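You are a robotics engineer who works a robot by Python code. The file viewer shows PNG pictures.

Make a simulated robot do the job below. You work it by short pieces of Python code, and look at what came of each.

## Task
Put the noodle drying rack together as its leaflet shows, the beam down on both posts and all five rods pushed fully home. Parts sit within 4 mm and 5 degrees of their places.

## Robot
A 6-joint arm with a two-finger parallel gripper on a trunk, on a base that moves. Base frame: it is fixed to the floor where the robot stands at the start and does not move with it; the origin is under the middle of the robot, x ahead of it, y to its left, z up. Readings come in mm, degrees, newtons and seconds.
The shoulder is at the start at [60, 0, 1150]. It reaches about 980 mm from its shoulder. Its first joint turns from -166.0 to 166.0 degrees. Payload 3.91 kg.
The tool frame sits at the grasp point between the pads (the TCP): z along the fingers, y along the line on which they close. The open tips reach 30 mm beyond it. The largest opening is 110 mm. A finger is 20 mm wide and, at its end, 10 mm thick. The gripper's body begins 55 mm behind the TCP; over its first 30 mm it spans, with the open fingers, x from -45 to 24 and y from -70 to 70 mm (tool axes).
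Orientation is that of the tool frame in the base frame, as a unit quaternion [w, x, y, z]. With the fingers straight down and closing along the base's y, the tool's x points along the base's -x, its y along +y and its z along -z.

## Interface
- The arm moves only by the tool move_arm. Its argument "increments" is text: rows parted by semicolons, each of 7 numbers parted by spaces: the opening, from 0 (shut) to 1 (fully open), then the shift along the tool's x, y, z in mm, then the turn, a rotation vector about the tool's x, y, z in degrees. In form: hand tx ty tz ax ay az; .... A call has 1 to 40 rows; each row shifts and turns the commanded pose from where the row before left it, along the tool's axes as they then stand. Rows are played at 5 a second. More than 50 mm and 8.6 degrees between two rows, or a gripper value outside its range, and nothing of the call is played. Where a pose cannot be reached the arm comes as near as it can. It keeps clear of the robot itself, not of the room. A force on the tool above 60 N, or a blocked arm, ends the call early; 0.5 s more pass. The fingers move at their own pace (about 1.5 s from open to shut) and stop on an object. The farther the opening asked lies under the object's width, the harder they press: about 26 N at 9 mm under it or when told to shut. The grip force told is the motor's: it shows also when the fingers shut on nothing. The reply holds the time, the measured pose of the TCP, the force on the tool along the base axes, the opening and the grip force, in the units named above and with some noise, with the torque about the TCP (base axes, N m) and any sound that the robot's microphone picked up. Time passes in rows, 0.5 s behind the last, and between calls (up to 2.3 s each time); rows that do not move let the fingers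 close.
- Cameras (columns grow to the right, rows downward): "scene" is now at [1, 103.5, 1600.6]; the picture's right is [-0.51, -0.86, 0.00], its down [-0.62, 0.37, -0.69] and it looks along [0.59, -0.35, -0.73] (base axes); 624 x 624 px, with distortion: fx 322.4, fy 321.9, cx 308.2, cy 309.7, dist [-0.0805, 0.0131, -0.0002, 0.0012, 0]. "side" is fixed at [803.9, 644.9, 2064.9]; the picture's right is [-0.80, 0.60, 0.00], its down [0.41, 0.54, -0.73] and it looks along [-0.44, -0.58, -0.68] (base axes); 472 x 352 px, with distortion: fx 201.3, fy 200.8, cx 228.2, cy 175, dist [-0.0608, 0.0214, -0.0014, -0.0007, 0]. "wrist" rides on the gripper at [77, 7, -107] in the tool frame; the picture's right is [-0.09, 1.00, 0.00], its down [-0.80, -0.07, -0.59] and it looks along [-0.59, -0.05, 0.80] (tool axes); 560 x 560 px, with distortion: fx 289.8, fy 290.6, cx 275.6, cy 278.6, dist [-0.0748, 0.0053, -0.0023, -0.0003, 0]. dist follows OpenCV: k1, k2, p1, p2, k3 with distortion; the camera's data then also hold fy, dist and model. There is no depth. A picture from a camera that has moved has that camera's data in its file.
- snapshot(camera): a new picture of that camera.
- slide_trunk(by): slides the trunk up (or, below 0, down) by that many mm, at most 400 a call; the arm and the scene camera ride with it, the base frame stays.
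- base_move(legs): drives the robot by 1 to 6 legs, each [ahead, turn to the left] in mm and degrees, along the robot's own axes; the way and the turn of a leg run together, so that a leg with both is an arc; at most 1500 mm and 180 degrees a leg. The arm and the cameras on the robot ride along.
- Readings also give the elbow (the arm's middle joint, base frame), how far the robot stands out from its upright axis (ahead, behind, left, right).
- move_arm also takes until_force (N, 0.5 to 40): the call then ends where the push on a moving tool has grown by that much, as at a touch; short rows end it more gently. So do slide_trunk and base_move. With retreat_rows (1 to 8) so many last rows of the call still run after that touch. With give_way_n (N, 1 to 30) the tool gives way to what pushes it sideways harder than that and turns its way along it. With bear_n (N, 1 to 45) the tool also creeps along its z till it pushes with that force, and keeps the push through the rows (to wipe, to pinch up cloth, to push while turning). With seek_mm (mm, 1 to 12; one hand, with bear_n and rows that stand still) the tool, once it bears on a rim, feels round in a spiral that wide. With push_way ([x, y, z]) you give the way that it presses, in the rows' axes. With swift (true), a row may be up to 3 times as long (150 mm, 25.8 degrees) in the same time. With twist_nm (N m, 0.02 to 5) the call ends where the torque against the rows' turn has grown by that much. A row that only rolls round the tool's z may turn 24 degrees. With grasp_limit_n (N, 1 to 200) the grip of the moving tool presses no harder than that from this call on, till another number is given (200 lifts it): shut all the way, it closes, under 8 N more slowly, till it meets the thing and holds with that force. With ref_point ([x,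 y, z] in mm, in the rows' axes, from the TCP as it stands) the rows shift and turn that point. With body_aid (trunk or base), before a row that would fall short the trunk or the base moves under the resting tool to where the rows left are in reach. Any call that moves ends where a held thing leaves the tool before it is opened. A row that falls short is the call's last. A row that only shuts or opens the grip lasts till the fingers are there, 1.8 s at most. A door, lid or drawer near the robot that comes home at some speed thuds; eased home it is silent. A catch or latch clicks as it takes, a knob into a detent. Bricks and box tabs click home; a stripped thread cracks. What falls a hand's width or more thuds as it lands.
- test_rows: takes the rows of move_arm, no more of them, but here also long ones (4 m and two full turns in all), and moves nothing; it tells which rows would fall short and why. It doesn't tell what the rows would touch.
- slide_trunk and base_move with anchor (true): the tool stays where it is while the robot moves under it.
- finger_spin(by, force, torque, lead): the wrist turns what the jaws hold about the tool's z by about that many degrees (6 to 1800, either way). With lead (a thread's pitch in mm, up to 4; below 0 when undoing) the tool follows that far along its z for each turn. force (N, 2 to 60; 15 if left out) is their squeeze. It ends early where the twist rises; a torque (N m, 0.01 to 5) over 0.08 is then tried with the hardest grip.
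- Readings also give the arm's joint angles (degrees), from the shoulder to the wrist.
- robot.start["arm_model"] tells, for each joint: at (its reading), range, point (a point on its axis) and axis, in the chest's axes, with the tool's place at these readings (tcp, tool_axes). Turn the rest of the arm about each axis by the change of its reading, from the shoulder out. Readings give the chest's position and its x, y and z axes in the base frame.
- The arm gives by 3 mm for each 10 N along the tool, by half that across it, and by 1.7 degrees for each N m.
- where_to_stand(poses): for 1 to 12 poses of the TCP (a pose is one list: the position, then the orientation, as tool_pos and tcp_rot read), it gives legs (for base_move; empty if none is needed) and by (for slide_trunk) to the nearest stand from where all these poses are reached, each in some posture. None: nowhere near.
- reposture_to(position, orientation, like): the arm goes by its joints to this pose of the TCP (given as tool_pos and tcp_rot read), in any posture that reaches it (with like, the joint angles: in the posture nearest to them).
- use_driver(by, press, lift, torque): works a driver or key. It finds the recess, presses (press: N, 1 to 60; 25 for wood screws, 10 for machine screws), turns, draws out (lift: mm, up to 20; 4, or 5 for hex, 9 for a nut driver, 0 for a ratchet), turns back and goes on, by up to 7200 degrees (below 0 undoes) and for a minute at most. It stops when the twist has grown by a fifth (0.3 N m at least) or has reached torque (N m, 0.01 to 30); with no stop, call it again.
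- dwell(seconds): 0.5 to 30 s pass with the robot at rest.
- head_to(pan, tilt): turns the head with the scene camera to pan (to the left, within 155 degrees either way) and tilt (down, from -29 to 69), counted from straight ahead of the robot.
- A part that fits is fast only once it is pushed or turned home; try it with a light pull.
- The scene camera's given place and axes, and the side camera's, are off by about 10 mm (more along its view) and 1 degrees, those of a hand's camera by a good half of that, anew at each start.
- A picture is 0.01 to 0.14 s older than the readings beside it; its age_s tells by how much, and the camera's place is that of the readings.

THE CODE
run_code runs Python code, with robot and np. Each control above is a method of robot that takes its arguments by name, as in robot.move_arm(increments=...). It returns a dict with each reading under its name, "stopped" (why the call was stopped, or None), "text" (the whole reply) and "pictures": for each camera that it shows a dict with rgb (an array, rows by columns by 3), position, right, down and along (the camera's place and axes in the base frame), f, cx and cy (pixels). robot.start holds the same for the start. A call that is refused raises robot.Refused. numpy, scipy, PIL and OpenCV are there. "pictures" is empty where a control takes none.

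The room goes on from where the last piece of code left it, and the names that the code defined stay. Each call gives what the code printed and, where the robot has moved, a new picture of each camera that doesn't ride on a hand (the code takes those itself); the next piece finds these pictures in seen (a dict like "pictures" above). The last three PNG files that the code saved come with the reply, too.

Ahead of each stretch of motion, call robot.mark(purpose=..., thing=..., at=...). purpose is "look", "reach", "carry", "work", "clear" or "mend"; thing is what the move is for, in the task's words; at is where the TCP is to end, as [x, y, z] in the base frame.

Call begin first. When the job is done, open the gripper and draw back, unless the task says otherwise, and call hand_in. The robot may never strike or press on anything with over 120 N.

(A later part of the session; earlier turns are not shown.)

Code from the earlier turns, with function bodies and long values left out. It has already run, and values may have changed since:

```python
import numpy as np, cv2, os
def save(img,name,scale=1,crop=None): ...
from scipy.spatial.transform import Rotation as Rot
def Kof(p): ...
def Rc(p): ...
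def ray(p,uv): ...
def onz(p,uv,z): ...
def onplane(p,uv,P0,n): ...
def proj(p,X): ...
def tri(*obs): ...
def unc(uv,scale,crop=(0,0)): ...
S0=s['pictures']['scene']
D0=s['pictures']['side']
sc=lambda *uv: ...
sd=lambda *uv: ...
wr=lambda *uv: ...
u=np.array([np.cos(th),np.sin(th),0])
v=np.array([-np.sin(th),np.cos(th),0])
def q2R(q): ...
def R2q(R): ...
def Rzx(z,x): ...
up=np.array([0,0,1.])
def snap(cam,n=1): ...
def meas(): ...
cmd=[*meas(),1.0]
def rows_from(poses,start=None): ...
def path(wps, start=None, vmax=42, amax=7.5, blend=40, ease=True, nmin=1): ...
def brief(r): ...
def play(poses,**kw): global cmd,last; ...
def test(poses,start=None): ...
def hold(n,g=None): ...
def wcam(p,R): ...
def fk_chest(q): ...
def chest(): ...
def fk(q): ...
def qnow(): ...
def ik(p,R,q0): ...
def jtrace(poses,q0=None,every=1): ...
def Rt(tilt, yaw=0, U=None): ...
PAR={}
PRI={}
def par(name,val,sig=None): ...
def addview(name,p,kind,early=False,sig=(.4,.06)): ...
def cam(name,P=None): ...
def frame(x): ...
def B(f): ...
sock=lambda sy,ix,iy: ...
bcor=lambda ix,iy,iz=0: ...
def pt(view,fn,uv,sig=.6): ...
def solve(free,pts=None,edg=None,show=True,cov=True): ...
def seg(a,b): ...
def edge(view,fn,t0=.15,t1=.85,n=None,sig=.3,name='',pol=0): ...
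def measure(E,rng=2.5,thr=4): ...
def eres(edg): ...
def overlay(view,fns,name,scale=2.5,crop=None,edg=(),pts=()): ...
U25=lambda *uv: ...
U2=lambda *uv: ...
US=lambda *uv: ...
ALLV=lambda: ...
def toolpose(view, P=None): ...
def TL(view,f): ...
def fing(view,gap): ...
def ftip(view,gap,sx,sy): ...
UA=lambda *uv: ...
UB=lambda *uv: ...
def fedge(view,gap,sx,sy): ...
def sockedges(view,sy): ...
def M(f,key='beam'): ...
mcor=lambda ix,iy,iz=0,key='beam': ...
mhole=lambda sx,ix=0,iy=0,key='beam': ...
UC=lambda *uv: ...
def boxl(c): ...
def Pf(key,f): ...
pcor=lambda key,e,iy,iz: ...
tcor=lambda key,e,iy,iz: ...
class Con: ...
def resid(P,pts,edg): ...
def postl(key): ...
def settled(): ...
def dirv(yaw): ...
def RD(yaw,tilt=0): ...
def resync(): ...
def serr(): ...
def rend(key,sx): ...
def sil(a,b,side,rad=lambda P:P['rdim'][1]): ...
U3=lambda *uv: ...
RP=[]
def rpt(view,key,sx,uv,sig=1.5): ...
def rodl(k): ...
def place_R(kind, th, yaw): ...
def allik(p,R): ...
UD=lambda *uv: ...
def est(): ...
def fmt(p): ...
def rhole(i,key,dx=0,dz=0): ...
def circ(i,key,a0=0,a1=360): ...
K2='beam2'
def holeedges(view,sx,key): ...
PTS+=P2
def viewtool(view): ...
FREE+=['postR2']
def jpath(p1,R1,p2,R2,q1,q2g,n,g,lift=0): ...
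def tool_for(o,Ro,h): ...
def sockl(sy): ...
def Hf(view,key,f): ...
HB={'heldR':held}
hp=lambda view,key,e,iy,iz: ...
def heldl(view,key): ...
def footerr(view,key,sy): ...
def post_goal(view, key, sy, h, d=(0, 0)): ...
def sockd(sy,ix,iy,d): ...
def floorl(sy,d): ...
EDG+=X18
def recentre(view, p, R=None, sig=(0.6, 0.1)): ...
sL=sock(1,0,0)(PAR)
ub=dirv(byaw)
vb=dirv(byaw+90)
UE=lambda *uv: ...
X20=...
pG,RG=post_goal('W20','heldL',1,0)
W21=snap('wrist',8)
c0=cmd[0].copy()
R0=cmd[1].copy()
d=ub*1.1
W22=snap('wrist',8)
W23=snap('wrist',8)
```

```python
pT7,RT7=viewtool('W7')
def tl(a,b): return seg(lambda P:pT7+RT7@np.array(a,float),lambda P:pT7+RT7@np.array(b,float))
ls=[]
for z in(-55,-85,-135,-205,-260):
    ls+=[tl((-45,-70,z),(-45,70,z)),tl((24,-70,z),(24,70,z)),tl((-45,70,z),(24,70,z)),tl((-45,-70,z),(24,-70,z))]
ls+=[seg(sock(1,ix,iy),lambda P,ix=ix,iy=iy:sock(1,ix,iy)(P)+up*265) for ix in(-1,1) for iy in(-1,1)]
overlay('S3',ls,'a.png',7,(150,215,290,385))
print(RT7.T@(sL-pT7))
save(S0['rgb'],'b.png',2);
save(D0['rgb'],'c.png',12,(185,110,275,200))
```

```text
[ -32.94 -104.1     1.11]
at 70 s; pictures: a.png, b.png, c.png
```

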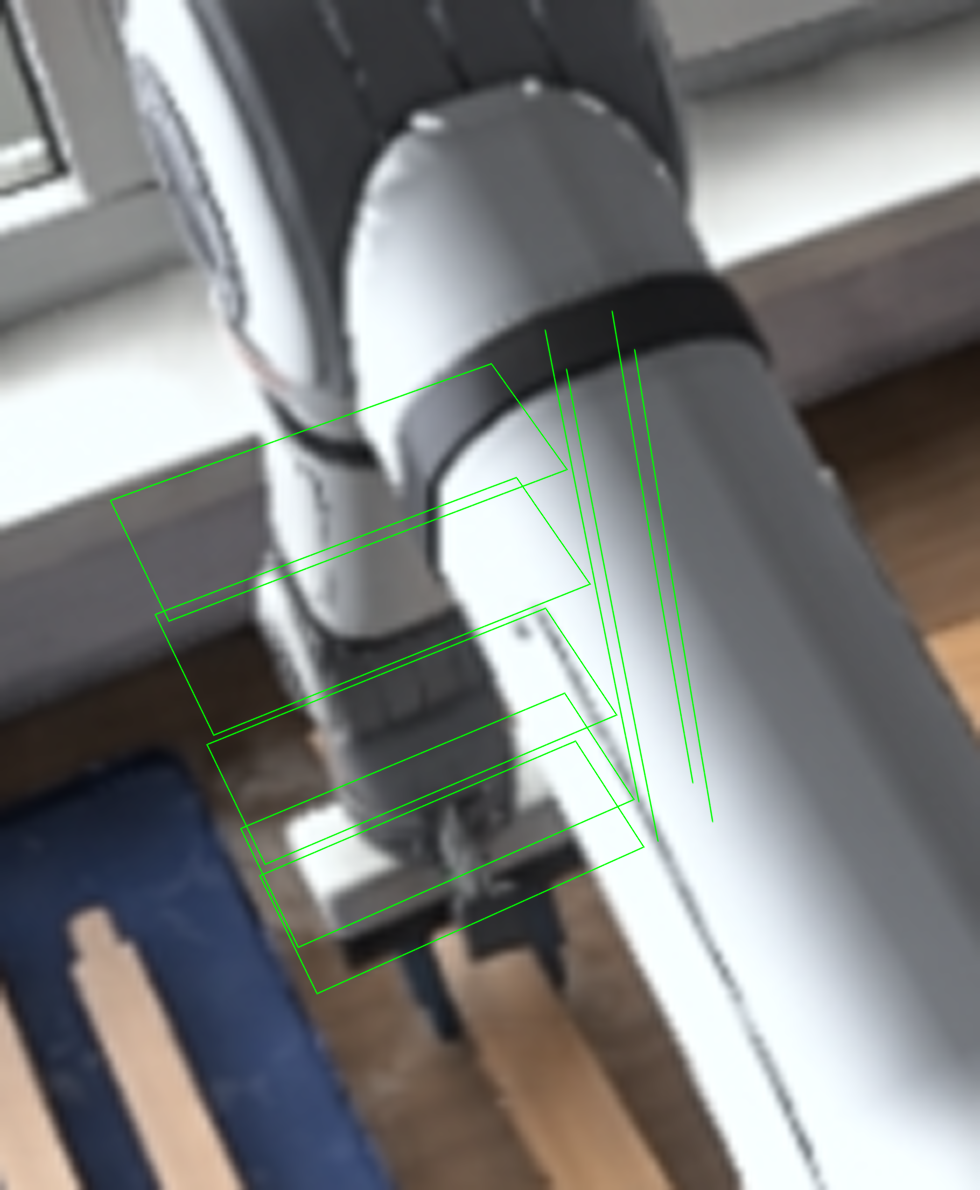

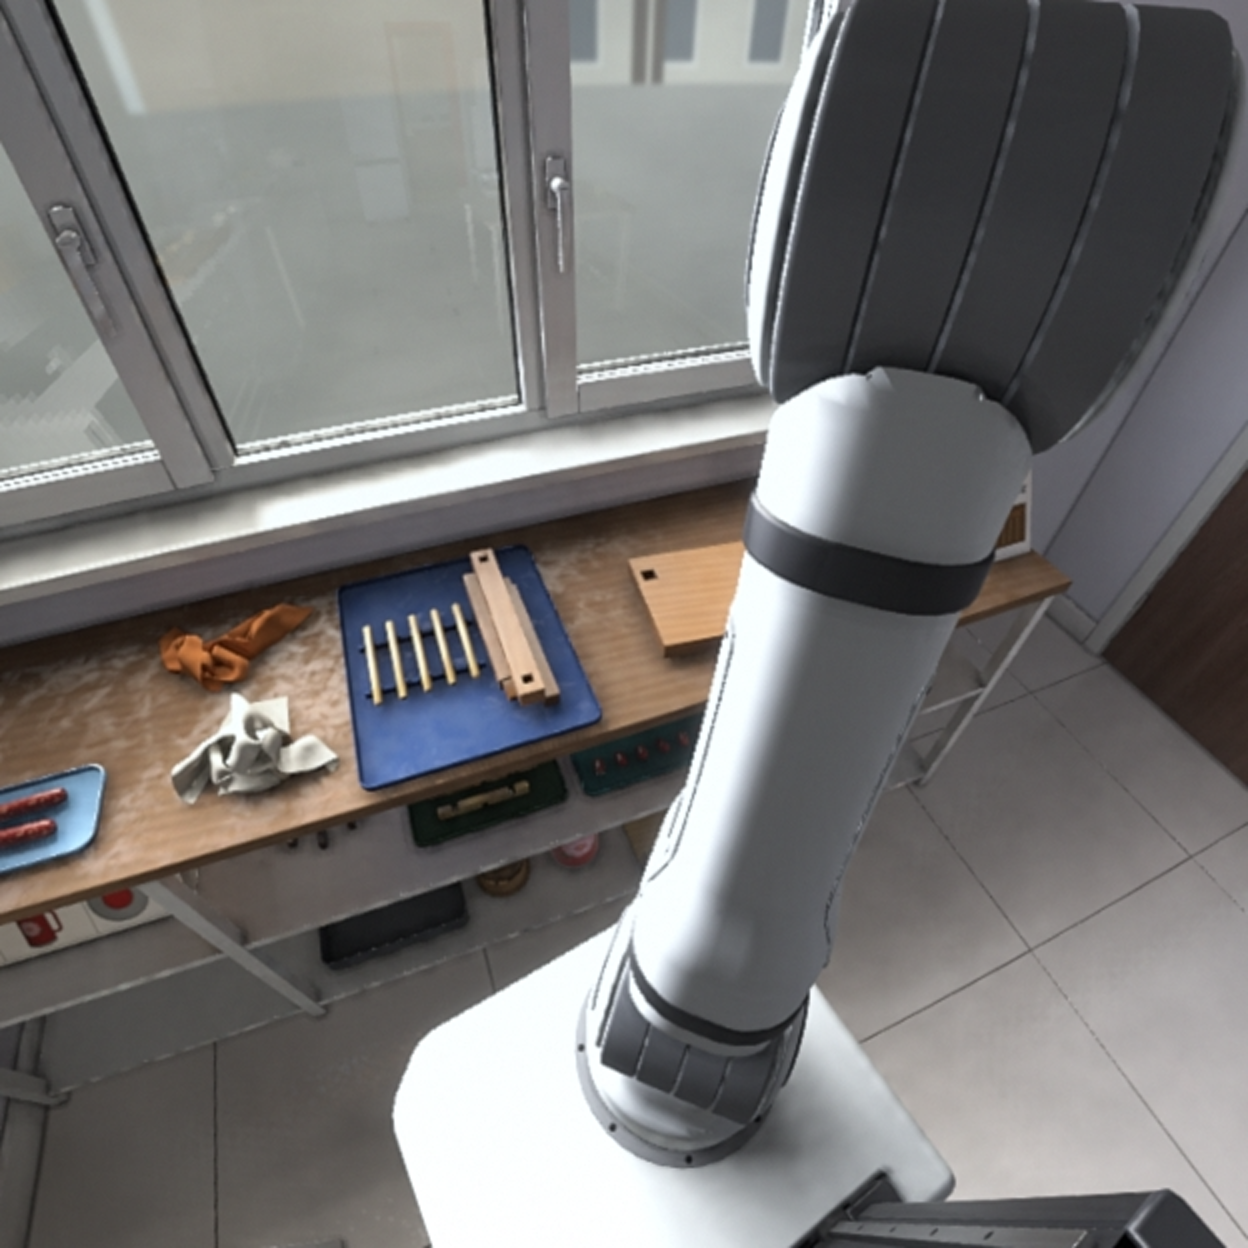

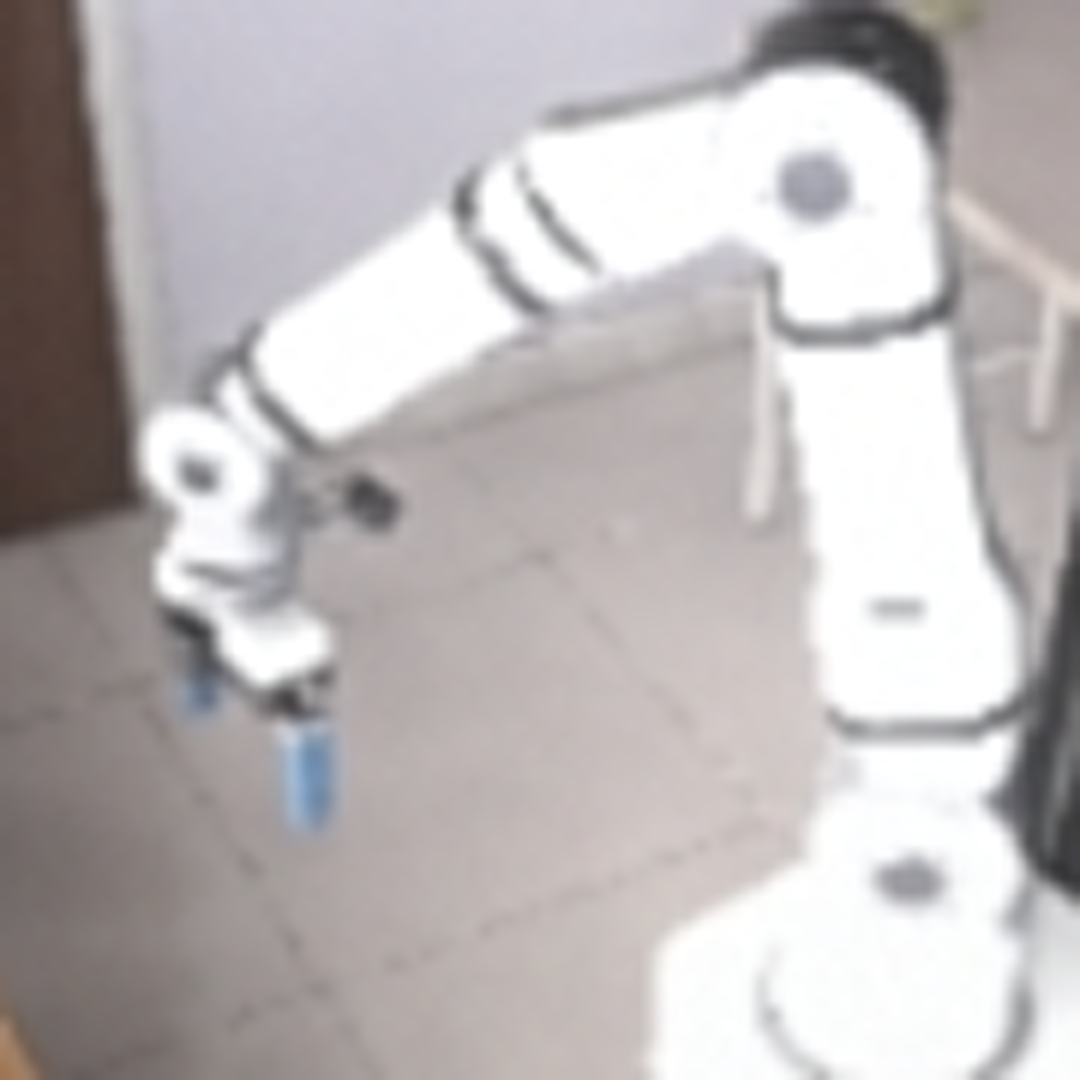

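```python
def handpts(g):
    P=[(x,y,z) for x in(-45,-10,24) for y in(-70,-35,0,35,70) for z in(-55,-85,-110)]
    P+=[(x,sy*(g*55+t),z) for x in(-10,10) for sy in(-1,1) for t in(0,12) for z in(30,0,-30)]
    P+=[(77+x,7+y,-107+z) for x in(-18,18) for y in(-22,22) for z in(-18,18)]
    P+=[(45*np.cos(a),45*np.sin(a),z) for a in np.arange(8)*np.pi/4 for z in(-130,-170,-205,-240)]
    return np.array(P,float)
def boxdist(X,c,Rb_,h):
    d=np.abs((X-c)@Rb_)-h;return np.linalg.norm(np.maximum(d,0),axis=1)+np.minimum(d.max(1),0)
def postclear(poses,extra=None):
    o,Rb_=frame(PAR['board']);out=[]
    for p,R,g in poses:
        H=handpts(g) if extra is None else np.vstack([handpts(g),extra]);X=p+H@R.T
        out.append(min(boxdist(X,sock(sy,0,0)(PAR)+up*132,Rb_,np.array([13,13,133])).min() for sy in(-1,1)))
    return np.array(out).round(0)
cmd[0],cmd[1]=est();p0=cmd[0].copy();R0=cmd[1].copy()
bo=PAR['beam2'].copy();Rb=RD(bo[3]);pgB=np.array([bo[0],bo[1],bo[2]+4.5])
p1=p0+vb*55
pp=path([(p1,R0,.5),(np.array([pgB[0]+6,pgB[1]+14,930]),Rot.from_rotvec(Rot.from_matrix(Rb@R0.T).as_rotvec()*.62).as_matrix()@R0,.55),(pgB+up*80,Rb,.55),(pgB+up*48,Rb,.55)],start=(p0,R0,.5),blend=25,vmax=35,amax=7.6)
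print(len(pp),postclear(pp));jtrace(pp,every=2);test(pp)
```

```text
18 [13. 20. 35. 37. 37. 38. 41. 43. 46. 50. 54. 46. 39. 37. 29. 23. 22. 22.]
0 [ 717.75 -363.61  938.52] [-12.84  61.38  80.71 -59.    76.11 -37.91] e0.0 dq1
2 [ 727.4  -319.97  938.02] [-16.3   62.54  76.82 -53.69  78.98 -36.75] e0.0 dq3
4 [ 720.69 -307.95  936.03] [-15.37  61.08  76.04 -44.59  77.49 -29.81] e0.0 dq5
6 [ 713.69 -296.57  934.01] [-14.08  58.81  77.24 -36.03  74.06 -22.35] e0.0 dq4
8 [ 706.68 -285.19  931.99] [-12.6   55.9   80.32 -28.04  68.58 -14.87] e0.0 dq4
10 [ 700.14 -275.45  928.8 ] [-10.88  52.69  84.88 -20.59  61.05  -7.92] e0.0 dq4
12 [ 697.41 -279.42  915.86] [ -7.88  50.77  89.5  -13.67  51.29  -2.8 ] e0.0 dq5
14 [ 695.09 -284.84  901.88] [-4.8  49.25 94.75 -5.77 40.21  0.24] e0.0 dq6
16 [ 693.76 -287.94  873.59] [-3.11 50.87 97.45  0.02 31.68  0.36] e0.0 dq3
17 [ 693.76 -287.94  861.88] [-3.11 52.21 97.1   0.02 30.69  0.36] e0.0 dq1
every row is in reach
at 70 s; pictures: scene, side
```

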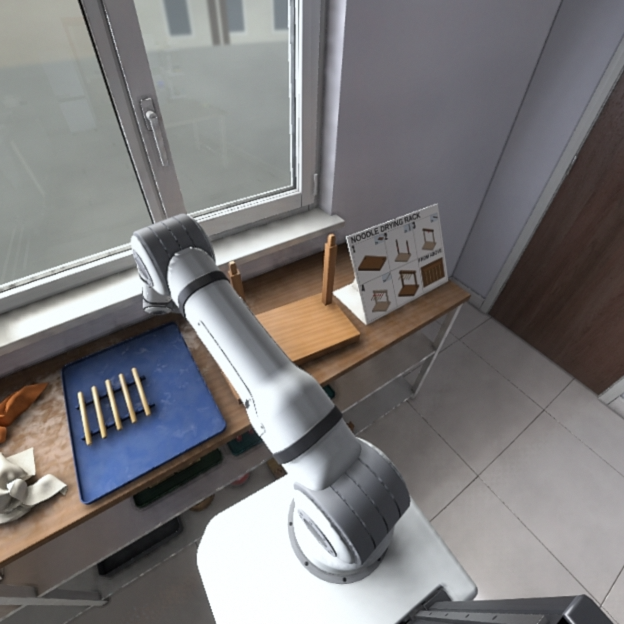

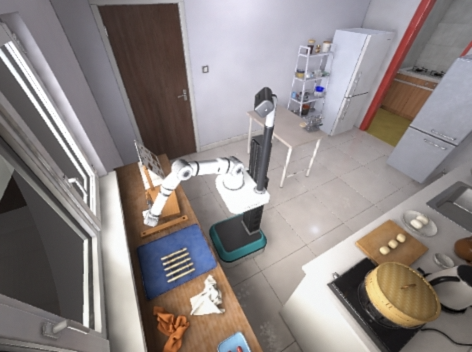

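```python
robot.mark(purpose='clear',thing='second post',at=fmt(p1))
play([(p0,R0,.5),(p0,R0,.5)]+pp[:3])
W24=snap('wrist',6);addview('W24',W24,'wrist',sig=(.9,.12));recentre('W24',*est(),sig=(.8,.12))
robot.mark(purpose='reach',thing='beam',at=fmt(pgB))
play(pp[3:]+pp[-1:]);serr()
W25=snap('wrist',8);addview('W25',W25,'wrist',sig=(.7,.1));recentre('W25',*est())
S7=snap('scene',12);addview('S7',S7,'scene');D3=snap('side',12);addview('D3',D3,'side',sig=(.01,.001))
# standing posts: foot offset in the socket (2) and lean (2), in board axes
par('stL',np.zeros(4),[.5,.5,1,1]);par('stR',np.zeros(4),[.5,.5,1,1])
def stp(sy,ix,iy,h,w=None):
    key='stL' if sy>0 else 'stR'
    def g(P):
        o,R=frame(P['board']);q=P[key];hh=h(P) if callable(h) else h;ww=P['pdim'][1] if w is None else P['pdim'][3]
        return sock(sy,0,0)(P)+R@np.array([ix*ww+q[0]+np.radians(q[2])*hh,iy*ww+q[1]+np.radians(q[3])*hh,hh-24])
    return g
hS=lambda P:P['pdim'][0];hT=lambda P:P['pdim'][0]+P['pdim'][2]
def stl(sy):
    o=[seg(stp(sy,ix,iy,24),stp(sy,ix,iy,hS)) for ix in(-1,1) for iy in(-1,1)]+[seg(stp(sy,ix,iy,hS,1),stp(sy,ix,iy,hT,1)) for ix in(-1,1) for iy in(-1,1)]
    for h,w_ in((hS,None),(hT,1)):
        c=[stp(sy,ix,iy,h,w_) for ix,iy in((-1,-1),(-1,1),(1,1),(1,-1))];o+=[seg(c[i],c[(i+1)%4]) for i in range(4)]
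    return o
overlay('W25',boxl(lambda ix,iy,iz:mcor(ix,iy,iz,K2))+boxl(bcor)+stl(1),'a.png',2.5)
overlay('W24',boxl(bcor)+stl(1)+stl(-1),'b.png',2.5)
overlay('S7',stl(-1)+stl(1),'c.png',9,(215,220,365,345))
```

```text
t 71.7 pos [726.8, -318.7, 936.4] F [0.0, 0.0, 0.4] T [0.01, -0.01, 0.04] gap 54.6 grip 0.0 J [-16.3, 62.5, 0.0, 76.9, -53.5, 78.7, -36.7] stop None
   > joints allow a turn about the tool's z of: [200.0, -130.0]
   err [-0.6   1.27 -1.62] [ 0.36 -0.08 -0.04]
t 75.0 pos [693.6, -288.3, 860.0] F [0.0, 0.2, -0.1] T [0.0, 0.03, -0.02] gap 60.7 grip 0.1 J [-3.0, 52.2, 0.0, 97.2, 0.6, 30.4, -0.5] stop None
   > joints allow a turn about the tool's z of: [170.0, -170.0]
   err [-0.16 -0.36 -1.88] [ 0.2  -0.36  0.15]
settled [ 694.14 -288.6   861.02] off [ 0.38 -0.67 -0.86] [ 0.15 -0.2   0.08]
at 75 s; pictures: scene, side, a.png, b.png, c.png
```

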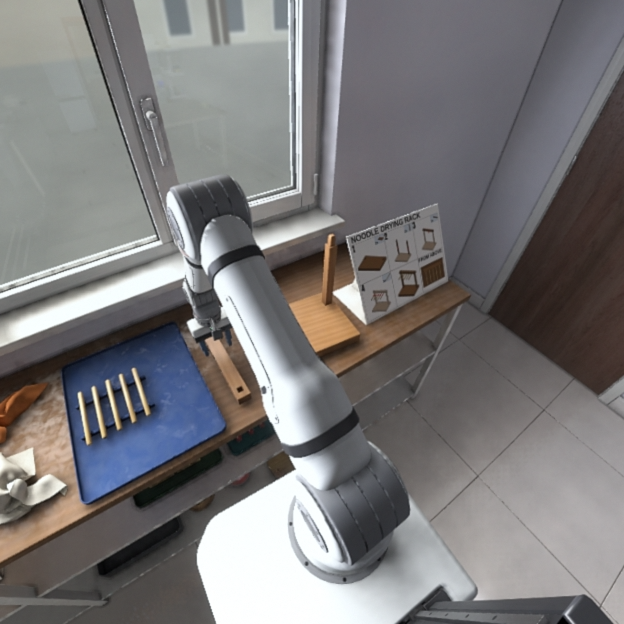

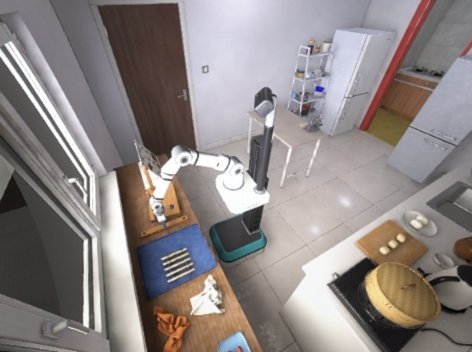

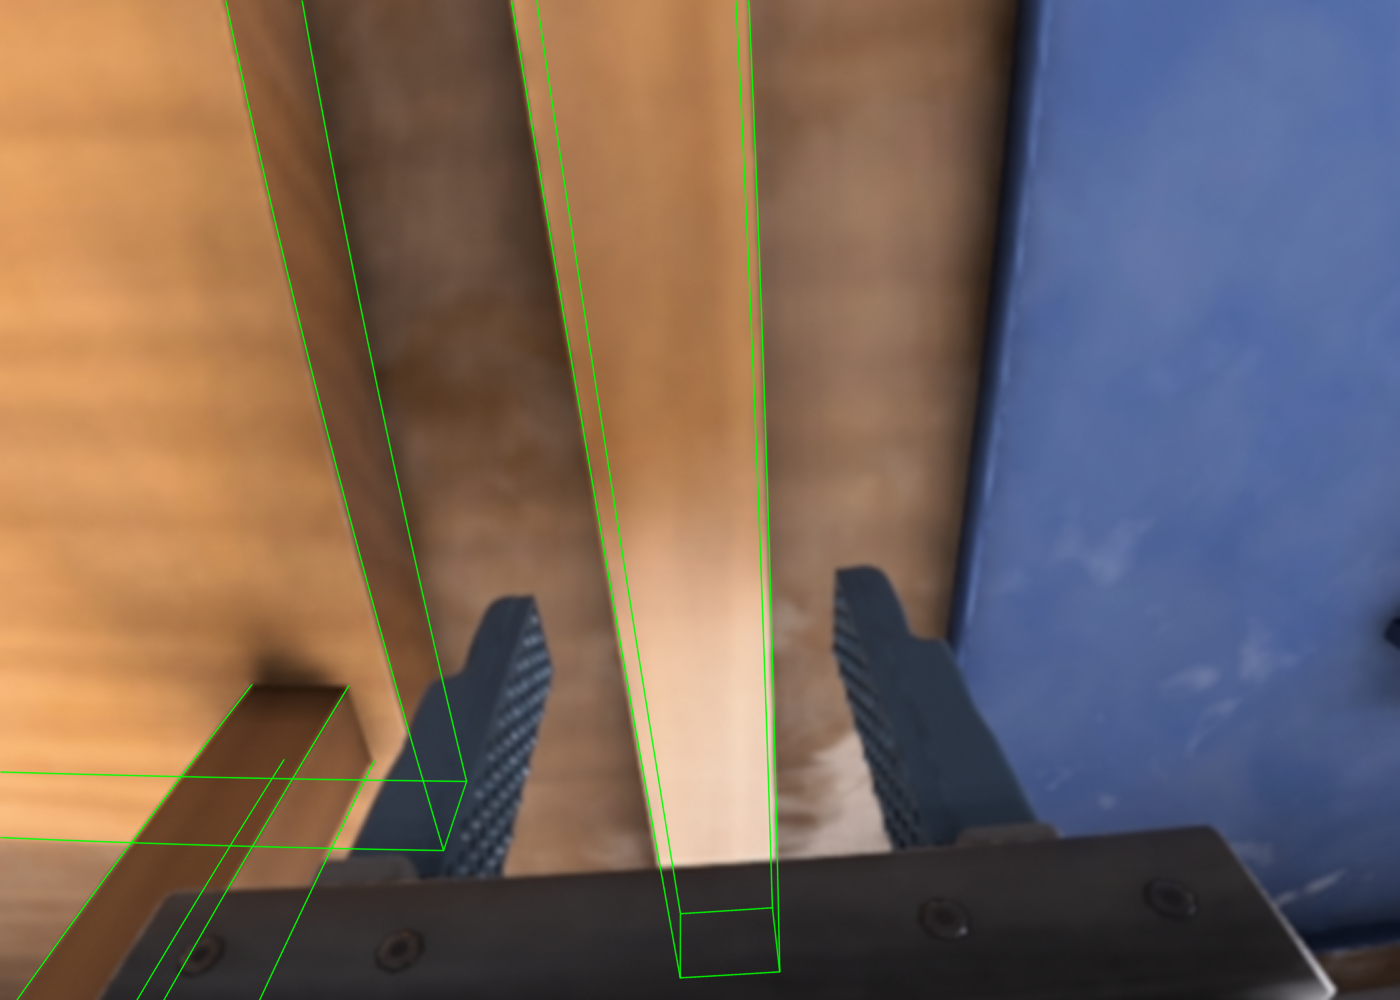

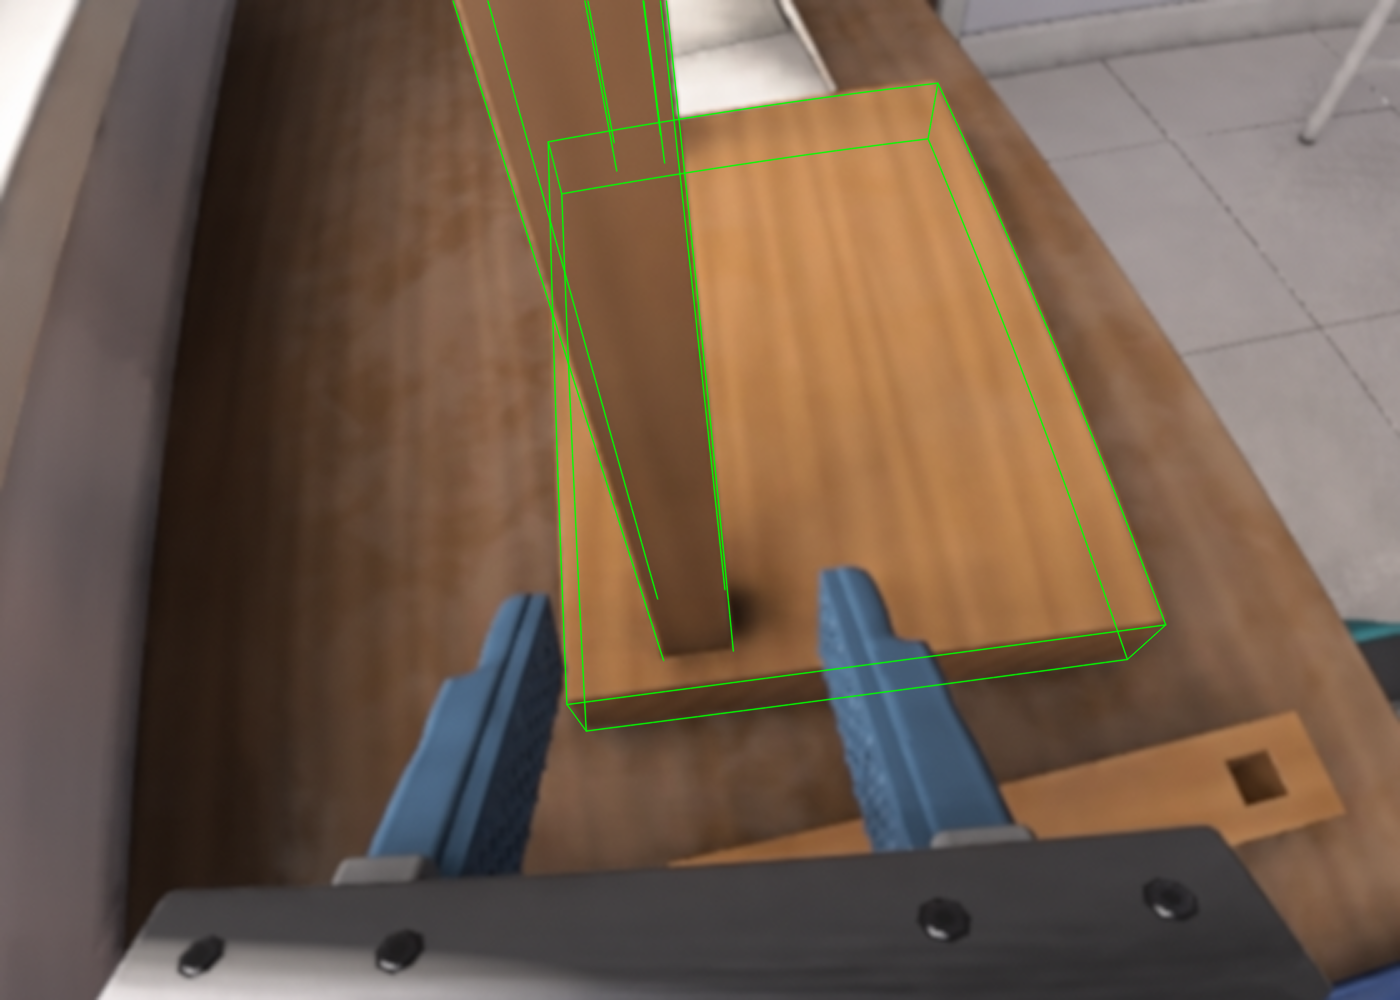

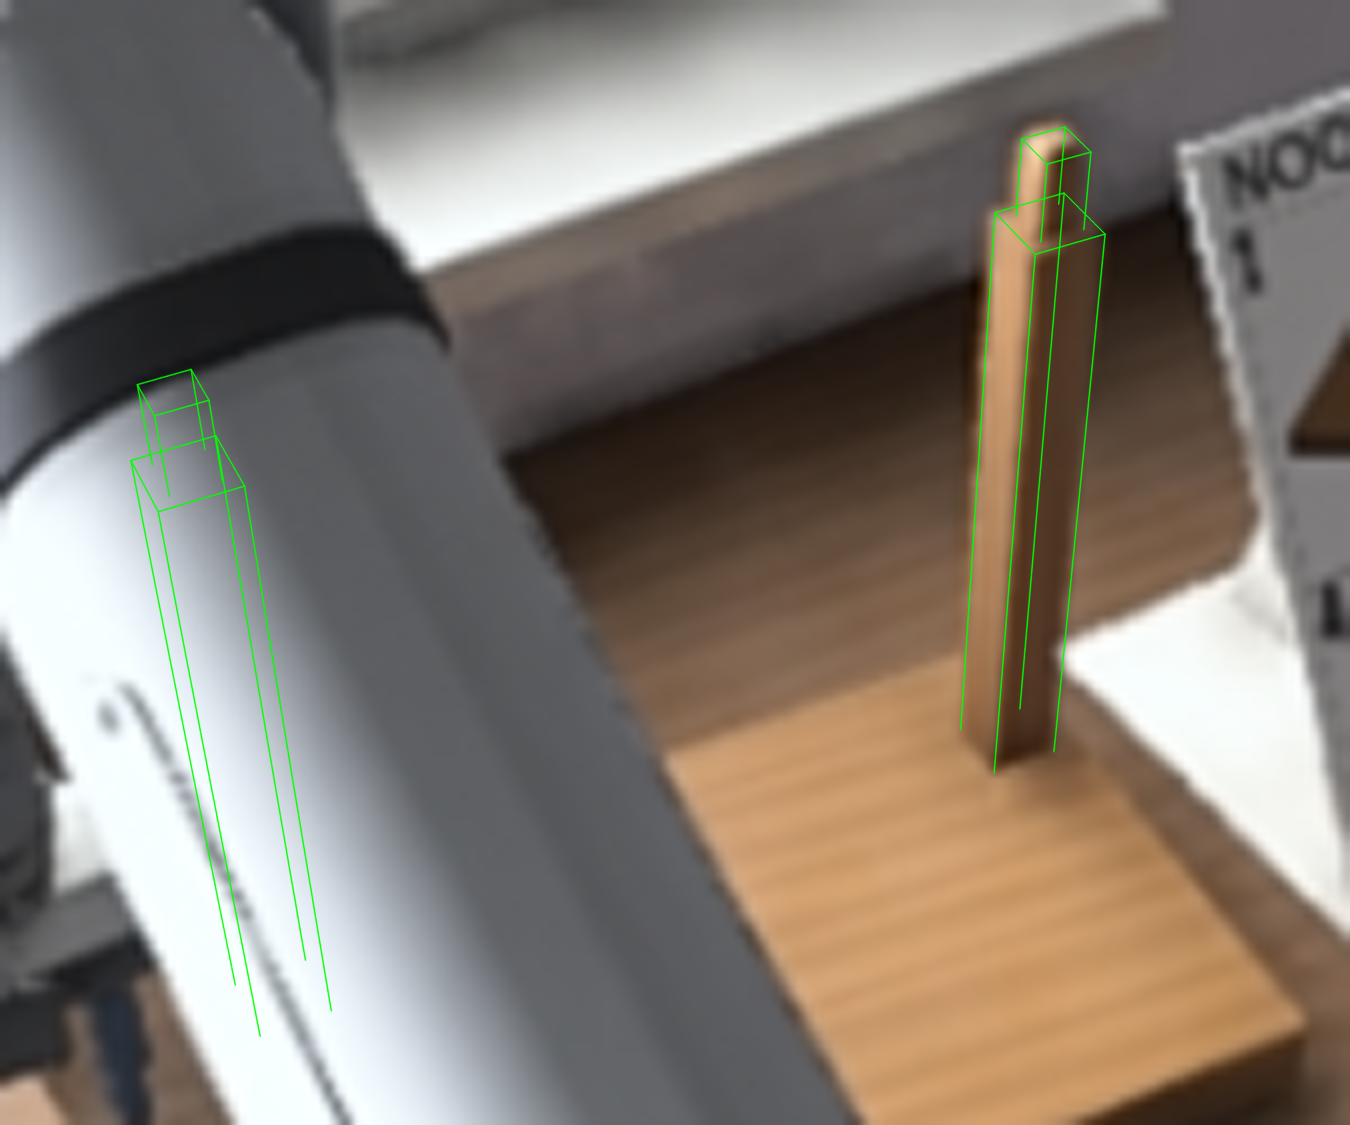

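```python
X24=[edge('W24',seg(bcor(-1,-1),bcor(-1,1)),.05,.95,name='near'),edge('W24',seg(bcor(-1,-1),bcor(1,-1)),.03,.4,name='R'),edge('W24',seg(bcor(-1,1),bcor(1,1)),.03,.35,name='L1'),edge('W24',seg(bcor(-1,1),bcor(1,1)),.62,.95,name='L2'),edge('W24',seg(bcor(1,1),bcor(1,-1)),.1,.45,name='far'),
 edge('W24',seg(stp(1,1,1,24),stp(1,1,1,hS)),.02,.6,name='p1'),edge('W24',seg(stp(1,-1,1,24),stp(1,-1,1,hS)),.1,.6,name='p2'),
 edge('W24',seg(mcor(-1,-1,0,K2),mcor(1,-1,0,K2)),.02,.25,name='bR'),edge('W24',seg(mcor(-1,-1,0,K2),mcor(-1,1,0,K2)),name='bend')]+holeedges('W24',-1,K2)
X25=[edge('W25',seg(mcor(-1,-1,0,K2),mcor(1,-1,0,K2)),.24,.62,name='bR'),edge('W25',seg(mcor(-1,1,0,K2),mcor(1,1,0,K2)),.24,.62,name='bL'),edge('W25',seg(bcor(-1,1),bcor(1,1)),.25,.75,name='bdL'),
 edge('W25',seg(stp(1,-1,-1,24),stp(1,-1,-1,hS)),.02,.35,name='p1'),edge('W25',seg(stp(1,-1,1,24),stp(1,-1,1,hS)),.02,.3,name='p2'),edge('W25',seg(stp(1,1,1,24),stp(1,1,1,hS)),.02,.15,name='p3'),edge('W25',seg(sock(1,-1,-1),sock(1,-1,1)),name='s',sig=.8)]
X7s=[edge('S7',seg(stp(-1,1,1,24),stp(-1,1,1,hS)),.25,.95,name='p1',sig=.4),edge('S7',seg(stp(-1,-1,1,24),stp(-1,-1,1,hS)),.1,.95,name='p2',sig=.4),edge('S7',seg(bcor(-1,-1),bcor(-1,1)),.03,.2,name='near'),edge('S7',seg(bcor(1,-1),bcor(1,1)),.15,.4,name='far'),edge('S7',seg(bcor(-1,-1),bcor(1,-1)),.05,.6,name='R')]
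for E in X24+X25+X7s:measure(E,3,3)
for E in X20:pass
EDG+=X24+X25+X7s+X20[:2];FREE+=['stL','stR']
import time;t0=time.time()
used=set(E['view'] for E in EDG)|set(p[0] for p in PTS+RP)
solve(FREE+['v_'+k for k in used],PTS,[E for E in EDG if not E['name'].startswith('r')],show=1);eres(X24+X25+X7s);print(time.time()-t0,PAR['v_W24']-PRI['v_W24'][0],PAR['v_W25']-PRI['v_W25'][0])
```

```text
rms 0.53
board [ 668.69 -536.15  814.36  -15.56] +- [0.36 0.38 0.36 0.06]
bdim [145.15  12.89 170.7   50.39 170.5   31.15] +- [0.19 0.05 0.28 0.17 0.21 1.15]
c_wrist [ 0.37 -4.28  0.89 -0.42 -0.04  0.38] +- [0.17 0.27 0.37 0.05 0.06 0.05]
c_scene [-2.   10.85  8.57  0.78  0.55 -0.96] +- [2.53 3.57 1.77 0.2  0.14 0.11]
c_side [-0.88 -0.71  2.7   0.08 -0.41 -0.18] +- [8.73 8.75 9.06 0.33 0.31 0.42]
odo [-0.05  0.19 -0.04] +- [1.54 1.74 0.15]
fing [ 9.9  29.94  1.21] +- [0.09 0.42 0.19]
beam [ 722.43 -122.21  840.32   -9.44] +- [0.9  0.35 0.31 0.09]
mdim [170.06  19.09  29.73   8.18] +- [0.23 0.05 0.3  0.05]
postR [ 554.9  -124.33  797.58   -9.23] +- [0.48 0.36 0.11 0.08]
postL [ 874.71 -118.79  797.58  171.29] +- [0.77 0.41 0.1  0.07]
pdim [258.9   12.98  29.51   8.  ] +- [0.74 0.03 0.35 0.05]
beam2 [ 693.98 -288.05  809.26   -9.6 ] +- [0.42 0.28 0.28 0.08]
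hdim [52.14 14.65  6.2 ] +- [0.17 0.26 1.  ]
postR2 [ 555.23 -122.87  797.6    -9.41] +- [0.51 0.37 0.15 0.14]
stL [-0.1  -0.35  0.03  0.08] +- [0.28 0.34 0.16 0.25]
stR [-0.04 -0.06  0.02  0.08] +- [0.49 0.49 0.86 0.59]
W24 near 20 -0.02 0.09 | W24 R 19 -0.02 0.26 | W24 L1 20 0.01 0.09 | W24 L2 20 0.05 0.07 | W24 far 19 0.13 0.12 | W24 p1 20 -0.27 0.22 | W24 p2 20 0.14 0.21 | W24 bR 20 -0.03 0.11 | W24 bend 10 0.09 0.05 | W24 h0 3 -0.23 0.05 | W24 h1 3 0.04 0.05 | W24 h2 3 -0.09 0.05 | W24 h3 3 0.01 0.05 | W25 bR 20 0.02 0.10 | W25 bL 20 0.03 0.11 | W25 bdL 20 -0.10 0.13 | W25 p1 20 0.24 0.12 | W25 p2 18 0.03 0.09 | W25 p3 12 -0.17 0.64 | W25 s 8 0.62 0.09 | S7 p1 12 0.09 0.11 | S7 p2 16 -0.14 0.12 | S7 near 5 -0.06 0.05 | S7 far 7 0.02 0.11 | S7 R 10 0.05 0.09 | 
72.6210298538208 [-0.43  0.8  -0.15 -0.04  0.08  0.03] [ 0.11 -0.45 -0.47 -0.03  0.04  0.02]
at 75 s; pictures: none, as the robot has not moved
```

```python
a,b=viewtool('W25');print(a,est()[0])
cmd[0]=a;cmd[1]=Rot.from_matrix([b,est()[1]]).mean().as_matrix()
bo=PAR['beam2'].copy();Rb=RD(bo[3]);pgB=np.array([bo[0],bo[1],bo[2]+4.5])
pp=path([(pgB,Rb,0.47)],vmax=22)
pp+=[(pgB,Rb,0.47),(pgB,Rb,0.0),(pgB,Rb,0.0)]
play(pp);serr()
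W26=snap('wrist',8);addview('W26',W26,'wrist',sig=(.7,.1))
e=est();recentre('W26',(e[0]*2+pgB)/3,Rot.from_matrix([e[1],e[1],Rb]).mean().as_matrix(),sig=(.5,.1))
par('beam3',PAR['beam2'].copy(),[.3,1,.1,.5])
X26=[edge('W26',seg(mcor(-1,-1,0,'beam3'),mcor(1,-1,0,'beam3')),.26,.44,name='bR'),edge('W26',seg(mcor(-1,1,0,'beam3'),mcor(1,1,0,'beam3')),.26,.44,name='bL'),edge('W26',seg(mcor(-1,-1,0,'beam3'),mcor(1,-1,0,'beam3')),.57,.65,name='bR2'),edge('W26',seg(mcor(-1,1,0,'beam3'),mcor(1,1,0,'beam3')),.57,.65,name='bL2'),edge('W26',seg(bcor(-1,1),bcor(1,1)),.4,.8,name='bdL'),
 edge('W26',seg(stp(1,-1,-1,24),stp(1,-1,-1,hS)),.02,.15,name='p1'),edge('W26',seg(sock(1,-1,-1),sock(1,-1,1)),name='s',sig=.8)]
for E in X26:measure(E,4,3)
solve(['v_W26','beam3'],[],X26,show=2);eres(X26)
overlay('W26',boxl(lambda ix,iy,iz:mcor(ix,iy,iz,'beam3'))+boxl(bcor)+stl(1),'a.png',2.5,edg=X26)
pT,RT=viewtool('W26');o,Rp=frame(PAR['beam3']);heldB=(RT.T@(o-pT),RT.T@Rp);print(pT,heldB[0],np.degrees(Rot.from_matrix(heldB[1]@np.diag([-1,1,-1.])).as_rotvec()))
```

```text
[ 693.34 -288.12  860.66] [ 693.87 -288.45  860.51]
t 77.7 pos [694.8, -289.0, 812.8] F [0.1, -0.2, 0.1] T [-0.04, 0.01, -0.02] gap 37.9 grip 25.9 J [-3.2, 58.0, 0.0, 94.8, -0.2, 27.3, 1.0] stop None
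   > mean force: [-0.08, 0.08, -0.13]
   > joints allow a turn about the tool's z of: [170.0, -170.0]
   err [ 0.82 -0.95 -0.96] [-0.09  0.35 -0.38]
settled [ 694.24 -287.59  811.62] off [ 0.26  0.46 -2.14] [-0.09  0.31 -0.29]
rms 0.48
v_W26 [-0.26  0.04 -1.03 -0.07  0.07  0.06] +- [0.3  0.3  0.28 0.08 0.09 0.1 ]
beam3 [ 693.99 -287.67  809.26   -9.63] +- [0.3 0.2 0.1 0.1]
W26 bR 20 0.03 0.09 | W26 bL 20 -0.01 0.18 | W26 bR2 10 -0.03 0.10 | W26 bL2 10 0.01 0.09 | W26 bdL 20 -0.27 0.63 | W26 p1 20 0.16 0.04 | W26 s 10 1.19 0.10 | 
[ 693.79 -287.56  812.57] [-0.23 -0.08  3.31] [-0.05 -0.21 -0.26]
at 78 s; pictures: scene, side, a.png
```

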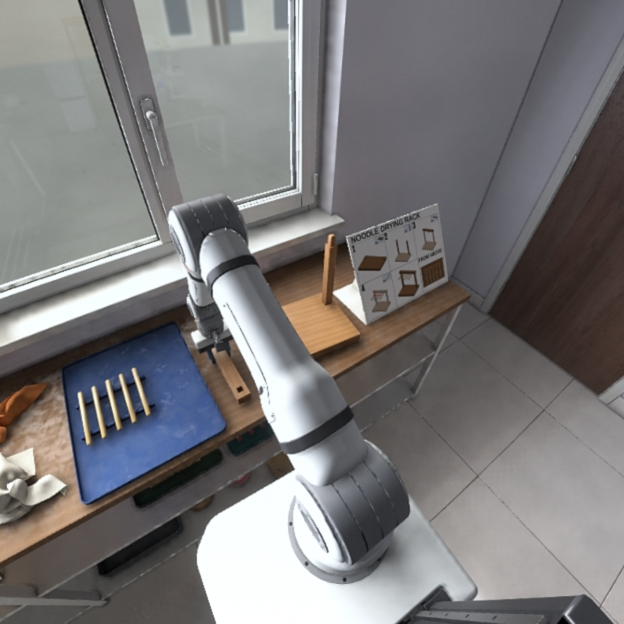

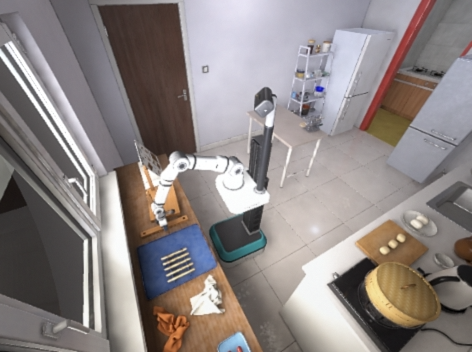

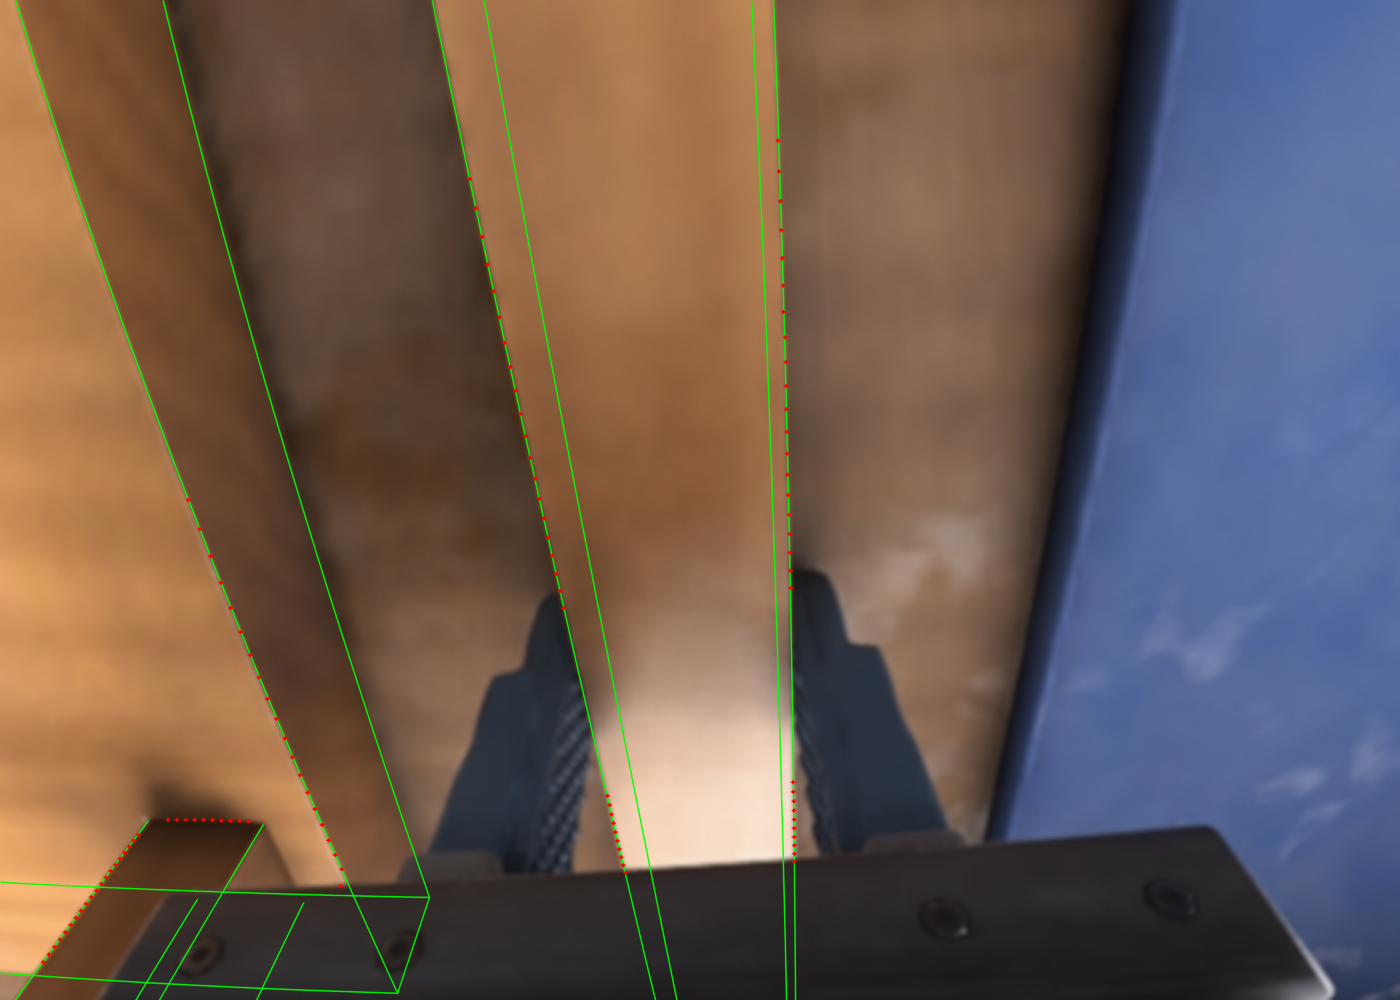

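```python
byaw=PAR['board'][3];ub=dirv(byaw);vb=dirv(byaw+90);ob=PAR['board'][:3].copy()
zsh=ob[2]-24+259.3;zten=zsh+29.7
cmd[0]=pT.copy();cmd[1]=Rot.from_matrix([RT,est()[1]]).mean().as_matrix()
RBeam=Rot.from_euler('z',byaw+90,degrees=True).as_matrix()
print('hole side faces',RBeam[:,1],'-ub',-ub)
pS_,RS_=tool_for(np.array([ob[0],ob[1],zsh+29.8])-vb*.2,RBeam,heldB);print(pS_)
def rz(R,a):return Rot.from_euler('z',a,degrees=True).as_matrix()@R
p0=cmd[0].copy();R0=cmd[1].copy()
wps=[(p0+up*70+v*8,R0,0),(p0+up*220+v*12-u*10,rz(R0,25),0),(np.array([p0[0]-12,p0[1]-5,1150]),rz(R0,48),0),(np.array([pS_[0]+3,pS_[1]+25,1156]),RS_,0),(np.array([pS_[0],pS_[1],1140]),RS_,0),(pS_+up*38,RS_,0)]
pp=path(wps,blend=35,vmax=36,amax=6.5)
bp=np.array([(x,y,z) for x in np.linspace(-170,170,35) for y in(-19,19) for z in(3,33)])
print(len(pp),postclear(pp,bp));jtrace(pp,every=3);test(pp)
```

```text
hole side faces [-0.96  0.27  0.  ] -ub [-0.96  0.27 -0.  ]
[ 668.5  -536.53 1082.77]
20 [24. 27. 30. 31. 34. 38. 37. 42. 63. 69. 64. 53. 42. 40. 41. 42. 42. 34. 20.  9.]
0 [ 694.02 -286.23  824.4 ] [-3.32 56.63 95.5  -0.19 28.1   1.11] e0.0 dq1
3 [ 693.05 -278.36  917.31] [-4.11 45.88 98.64 -0.19 35.71 -3.9 ] e0.0 dq4
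6 [ 686.95 -275.1  1018.49] [ -4.39  35.21  99.19  -0.25  45.78 -20.55] e0.0 dq6
9 [ 683.11 -286.74 1113.2 ] [ -3.15  27.58  95.31  -0.28  57.22 -39.86] e0.0 dq7
12 [ 678.9  -353.95 1151.68] [  3.71  26.67  90.31  -0.28  63.03 -64.08] e0.0 dq9
15 [ 674.14 -455.28 1154.46] [ 13.33  30.89  82.91  -0.24  66.11 -90.43] e0.0 dq9
18 [ 668.56 -536.06 1132.56] [  20.24   36.94   76.07   -0.19   66.86 -106.63] e0.0 dq2
19 [ 668.5  -536.53 1120.77] [  20.28   37.54   76.91   -0.19   65.41 -106.67] e0.0 dq1
every row is in reach
at 78 s; pictures: scene, side
```

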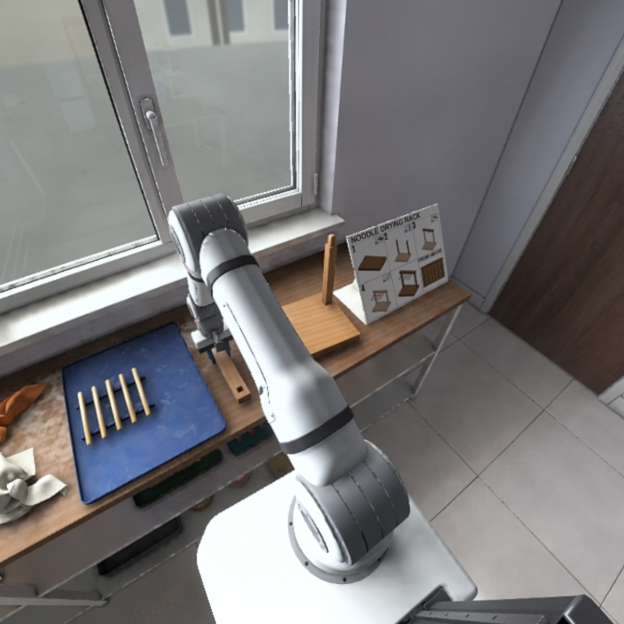

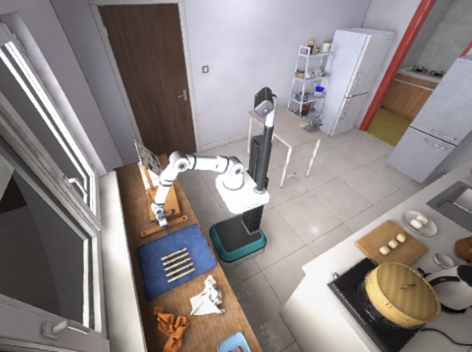

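```python
robot.mark(purpose='carry',thing='beam',at=fmt(pS_))
play(pp+pp[-1:]*2);serr()
W27=snap('wrist',8);addview('W27',W27,'wrist',sig=(.7,.1));recentre('W27',*est(),sig=(.6,.1))
S8=snap('scene',12);addview('S8',S8,'scene')
HB['heldB']=heldB;par('heldB',np.zeros(6),[.2,.3,.3,.2,.4,.3])
hb=lambda view,ix,iy,iz:Hf(view,'heldB',lambda P:(ix*P['mdim'][0],iy*P['mdim'][1],-iz*P['mdim'][2]))
hbl=boxl(lambda ix,iy,iz:hb('W27',ix,iy,iz))
overlay('W27',hbl+boxl(bcor)+stl(1)+stl(-1),'a.png',2.5)
overlay('S8',hbl+stl(-1)+stl(1),'b.png',9,(205,200,365,320))
save(S8['rgb'],'c.png',9,(205,200,365,320))
```

```text
t 82.3 pos [668.9, -536.5, 1120.9] F [0.7, 0.8, -3.1] T [0.0, -0.01, 0.0] gap 37.9 grip 25.4 J [20.4, 37.4, 0.0, 76.9, 0.2, 65.4, -106.8] stop None
   > mean force: [-0.18, -0.16, -3.15]
   > joints allow a turn about the tool's z of: [280.0, -60.0]
   err [0.4  0.03 0.13] [ 0.18 -0.33 -0.02]
settled [ 667.66 -536.42 1120.57] off [-0.84  0.11 -0.2 ] [ 0.22 -0.36 -0.21]
at 82 s; pictures: scene, side, a.png, b.png, c.png
```

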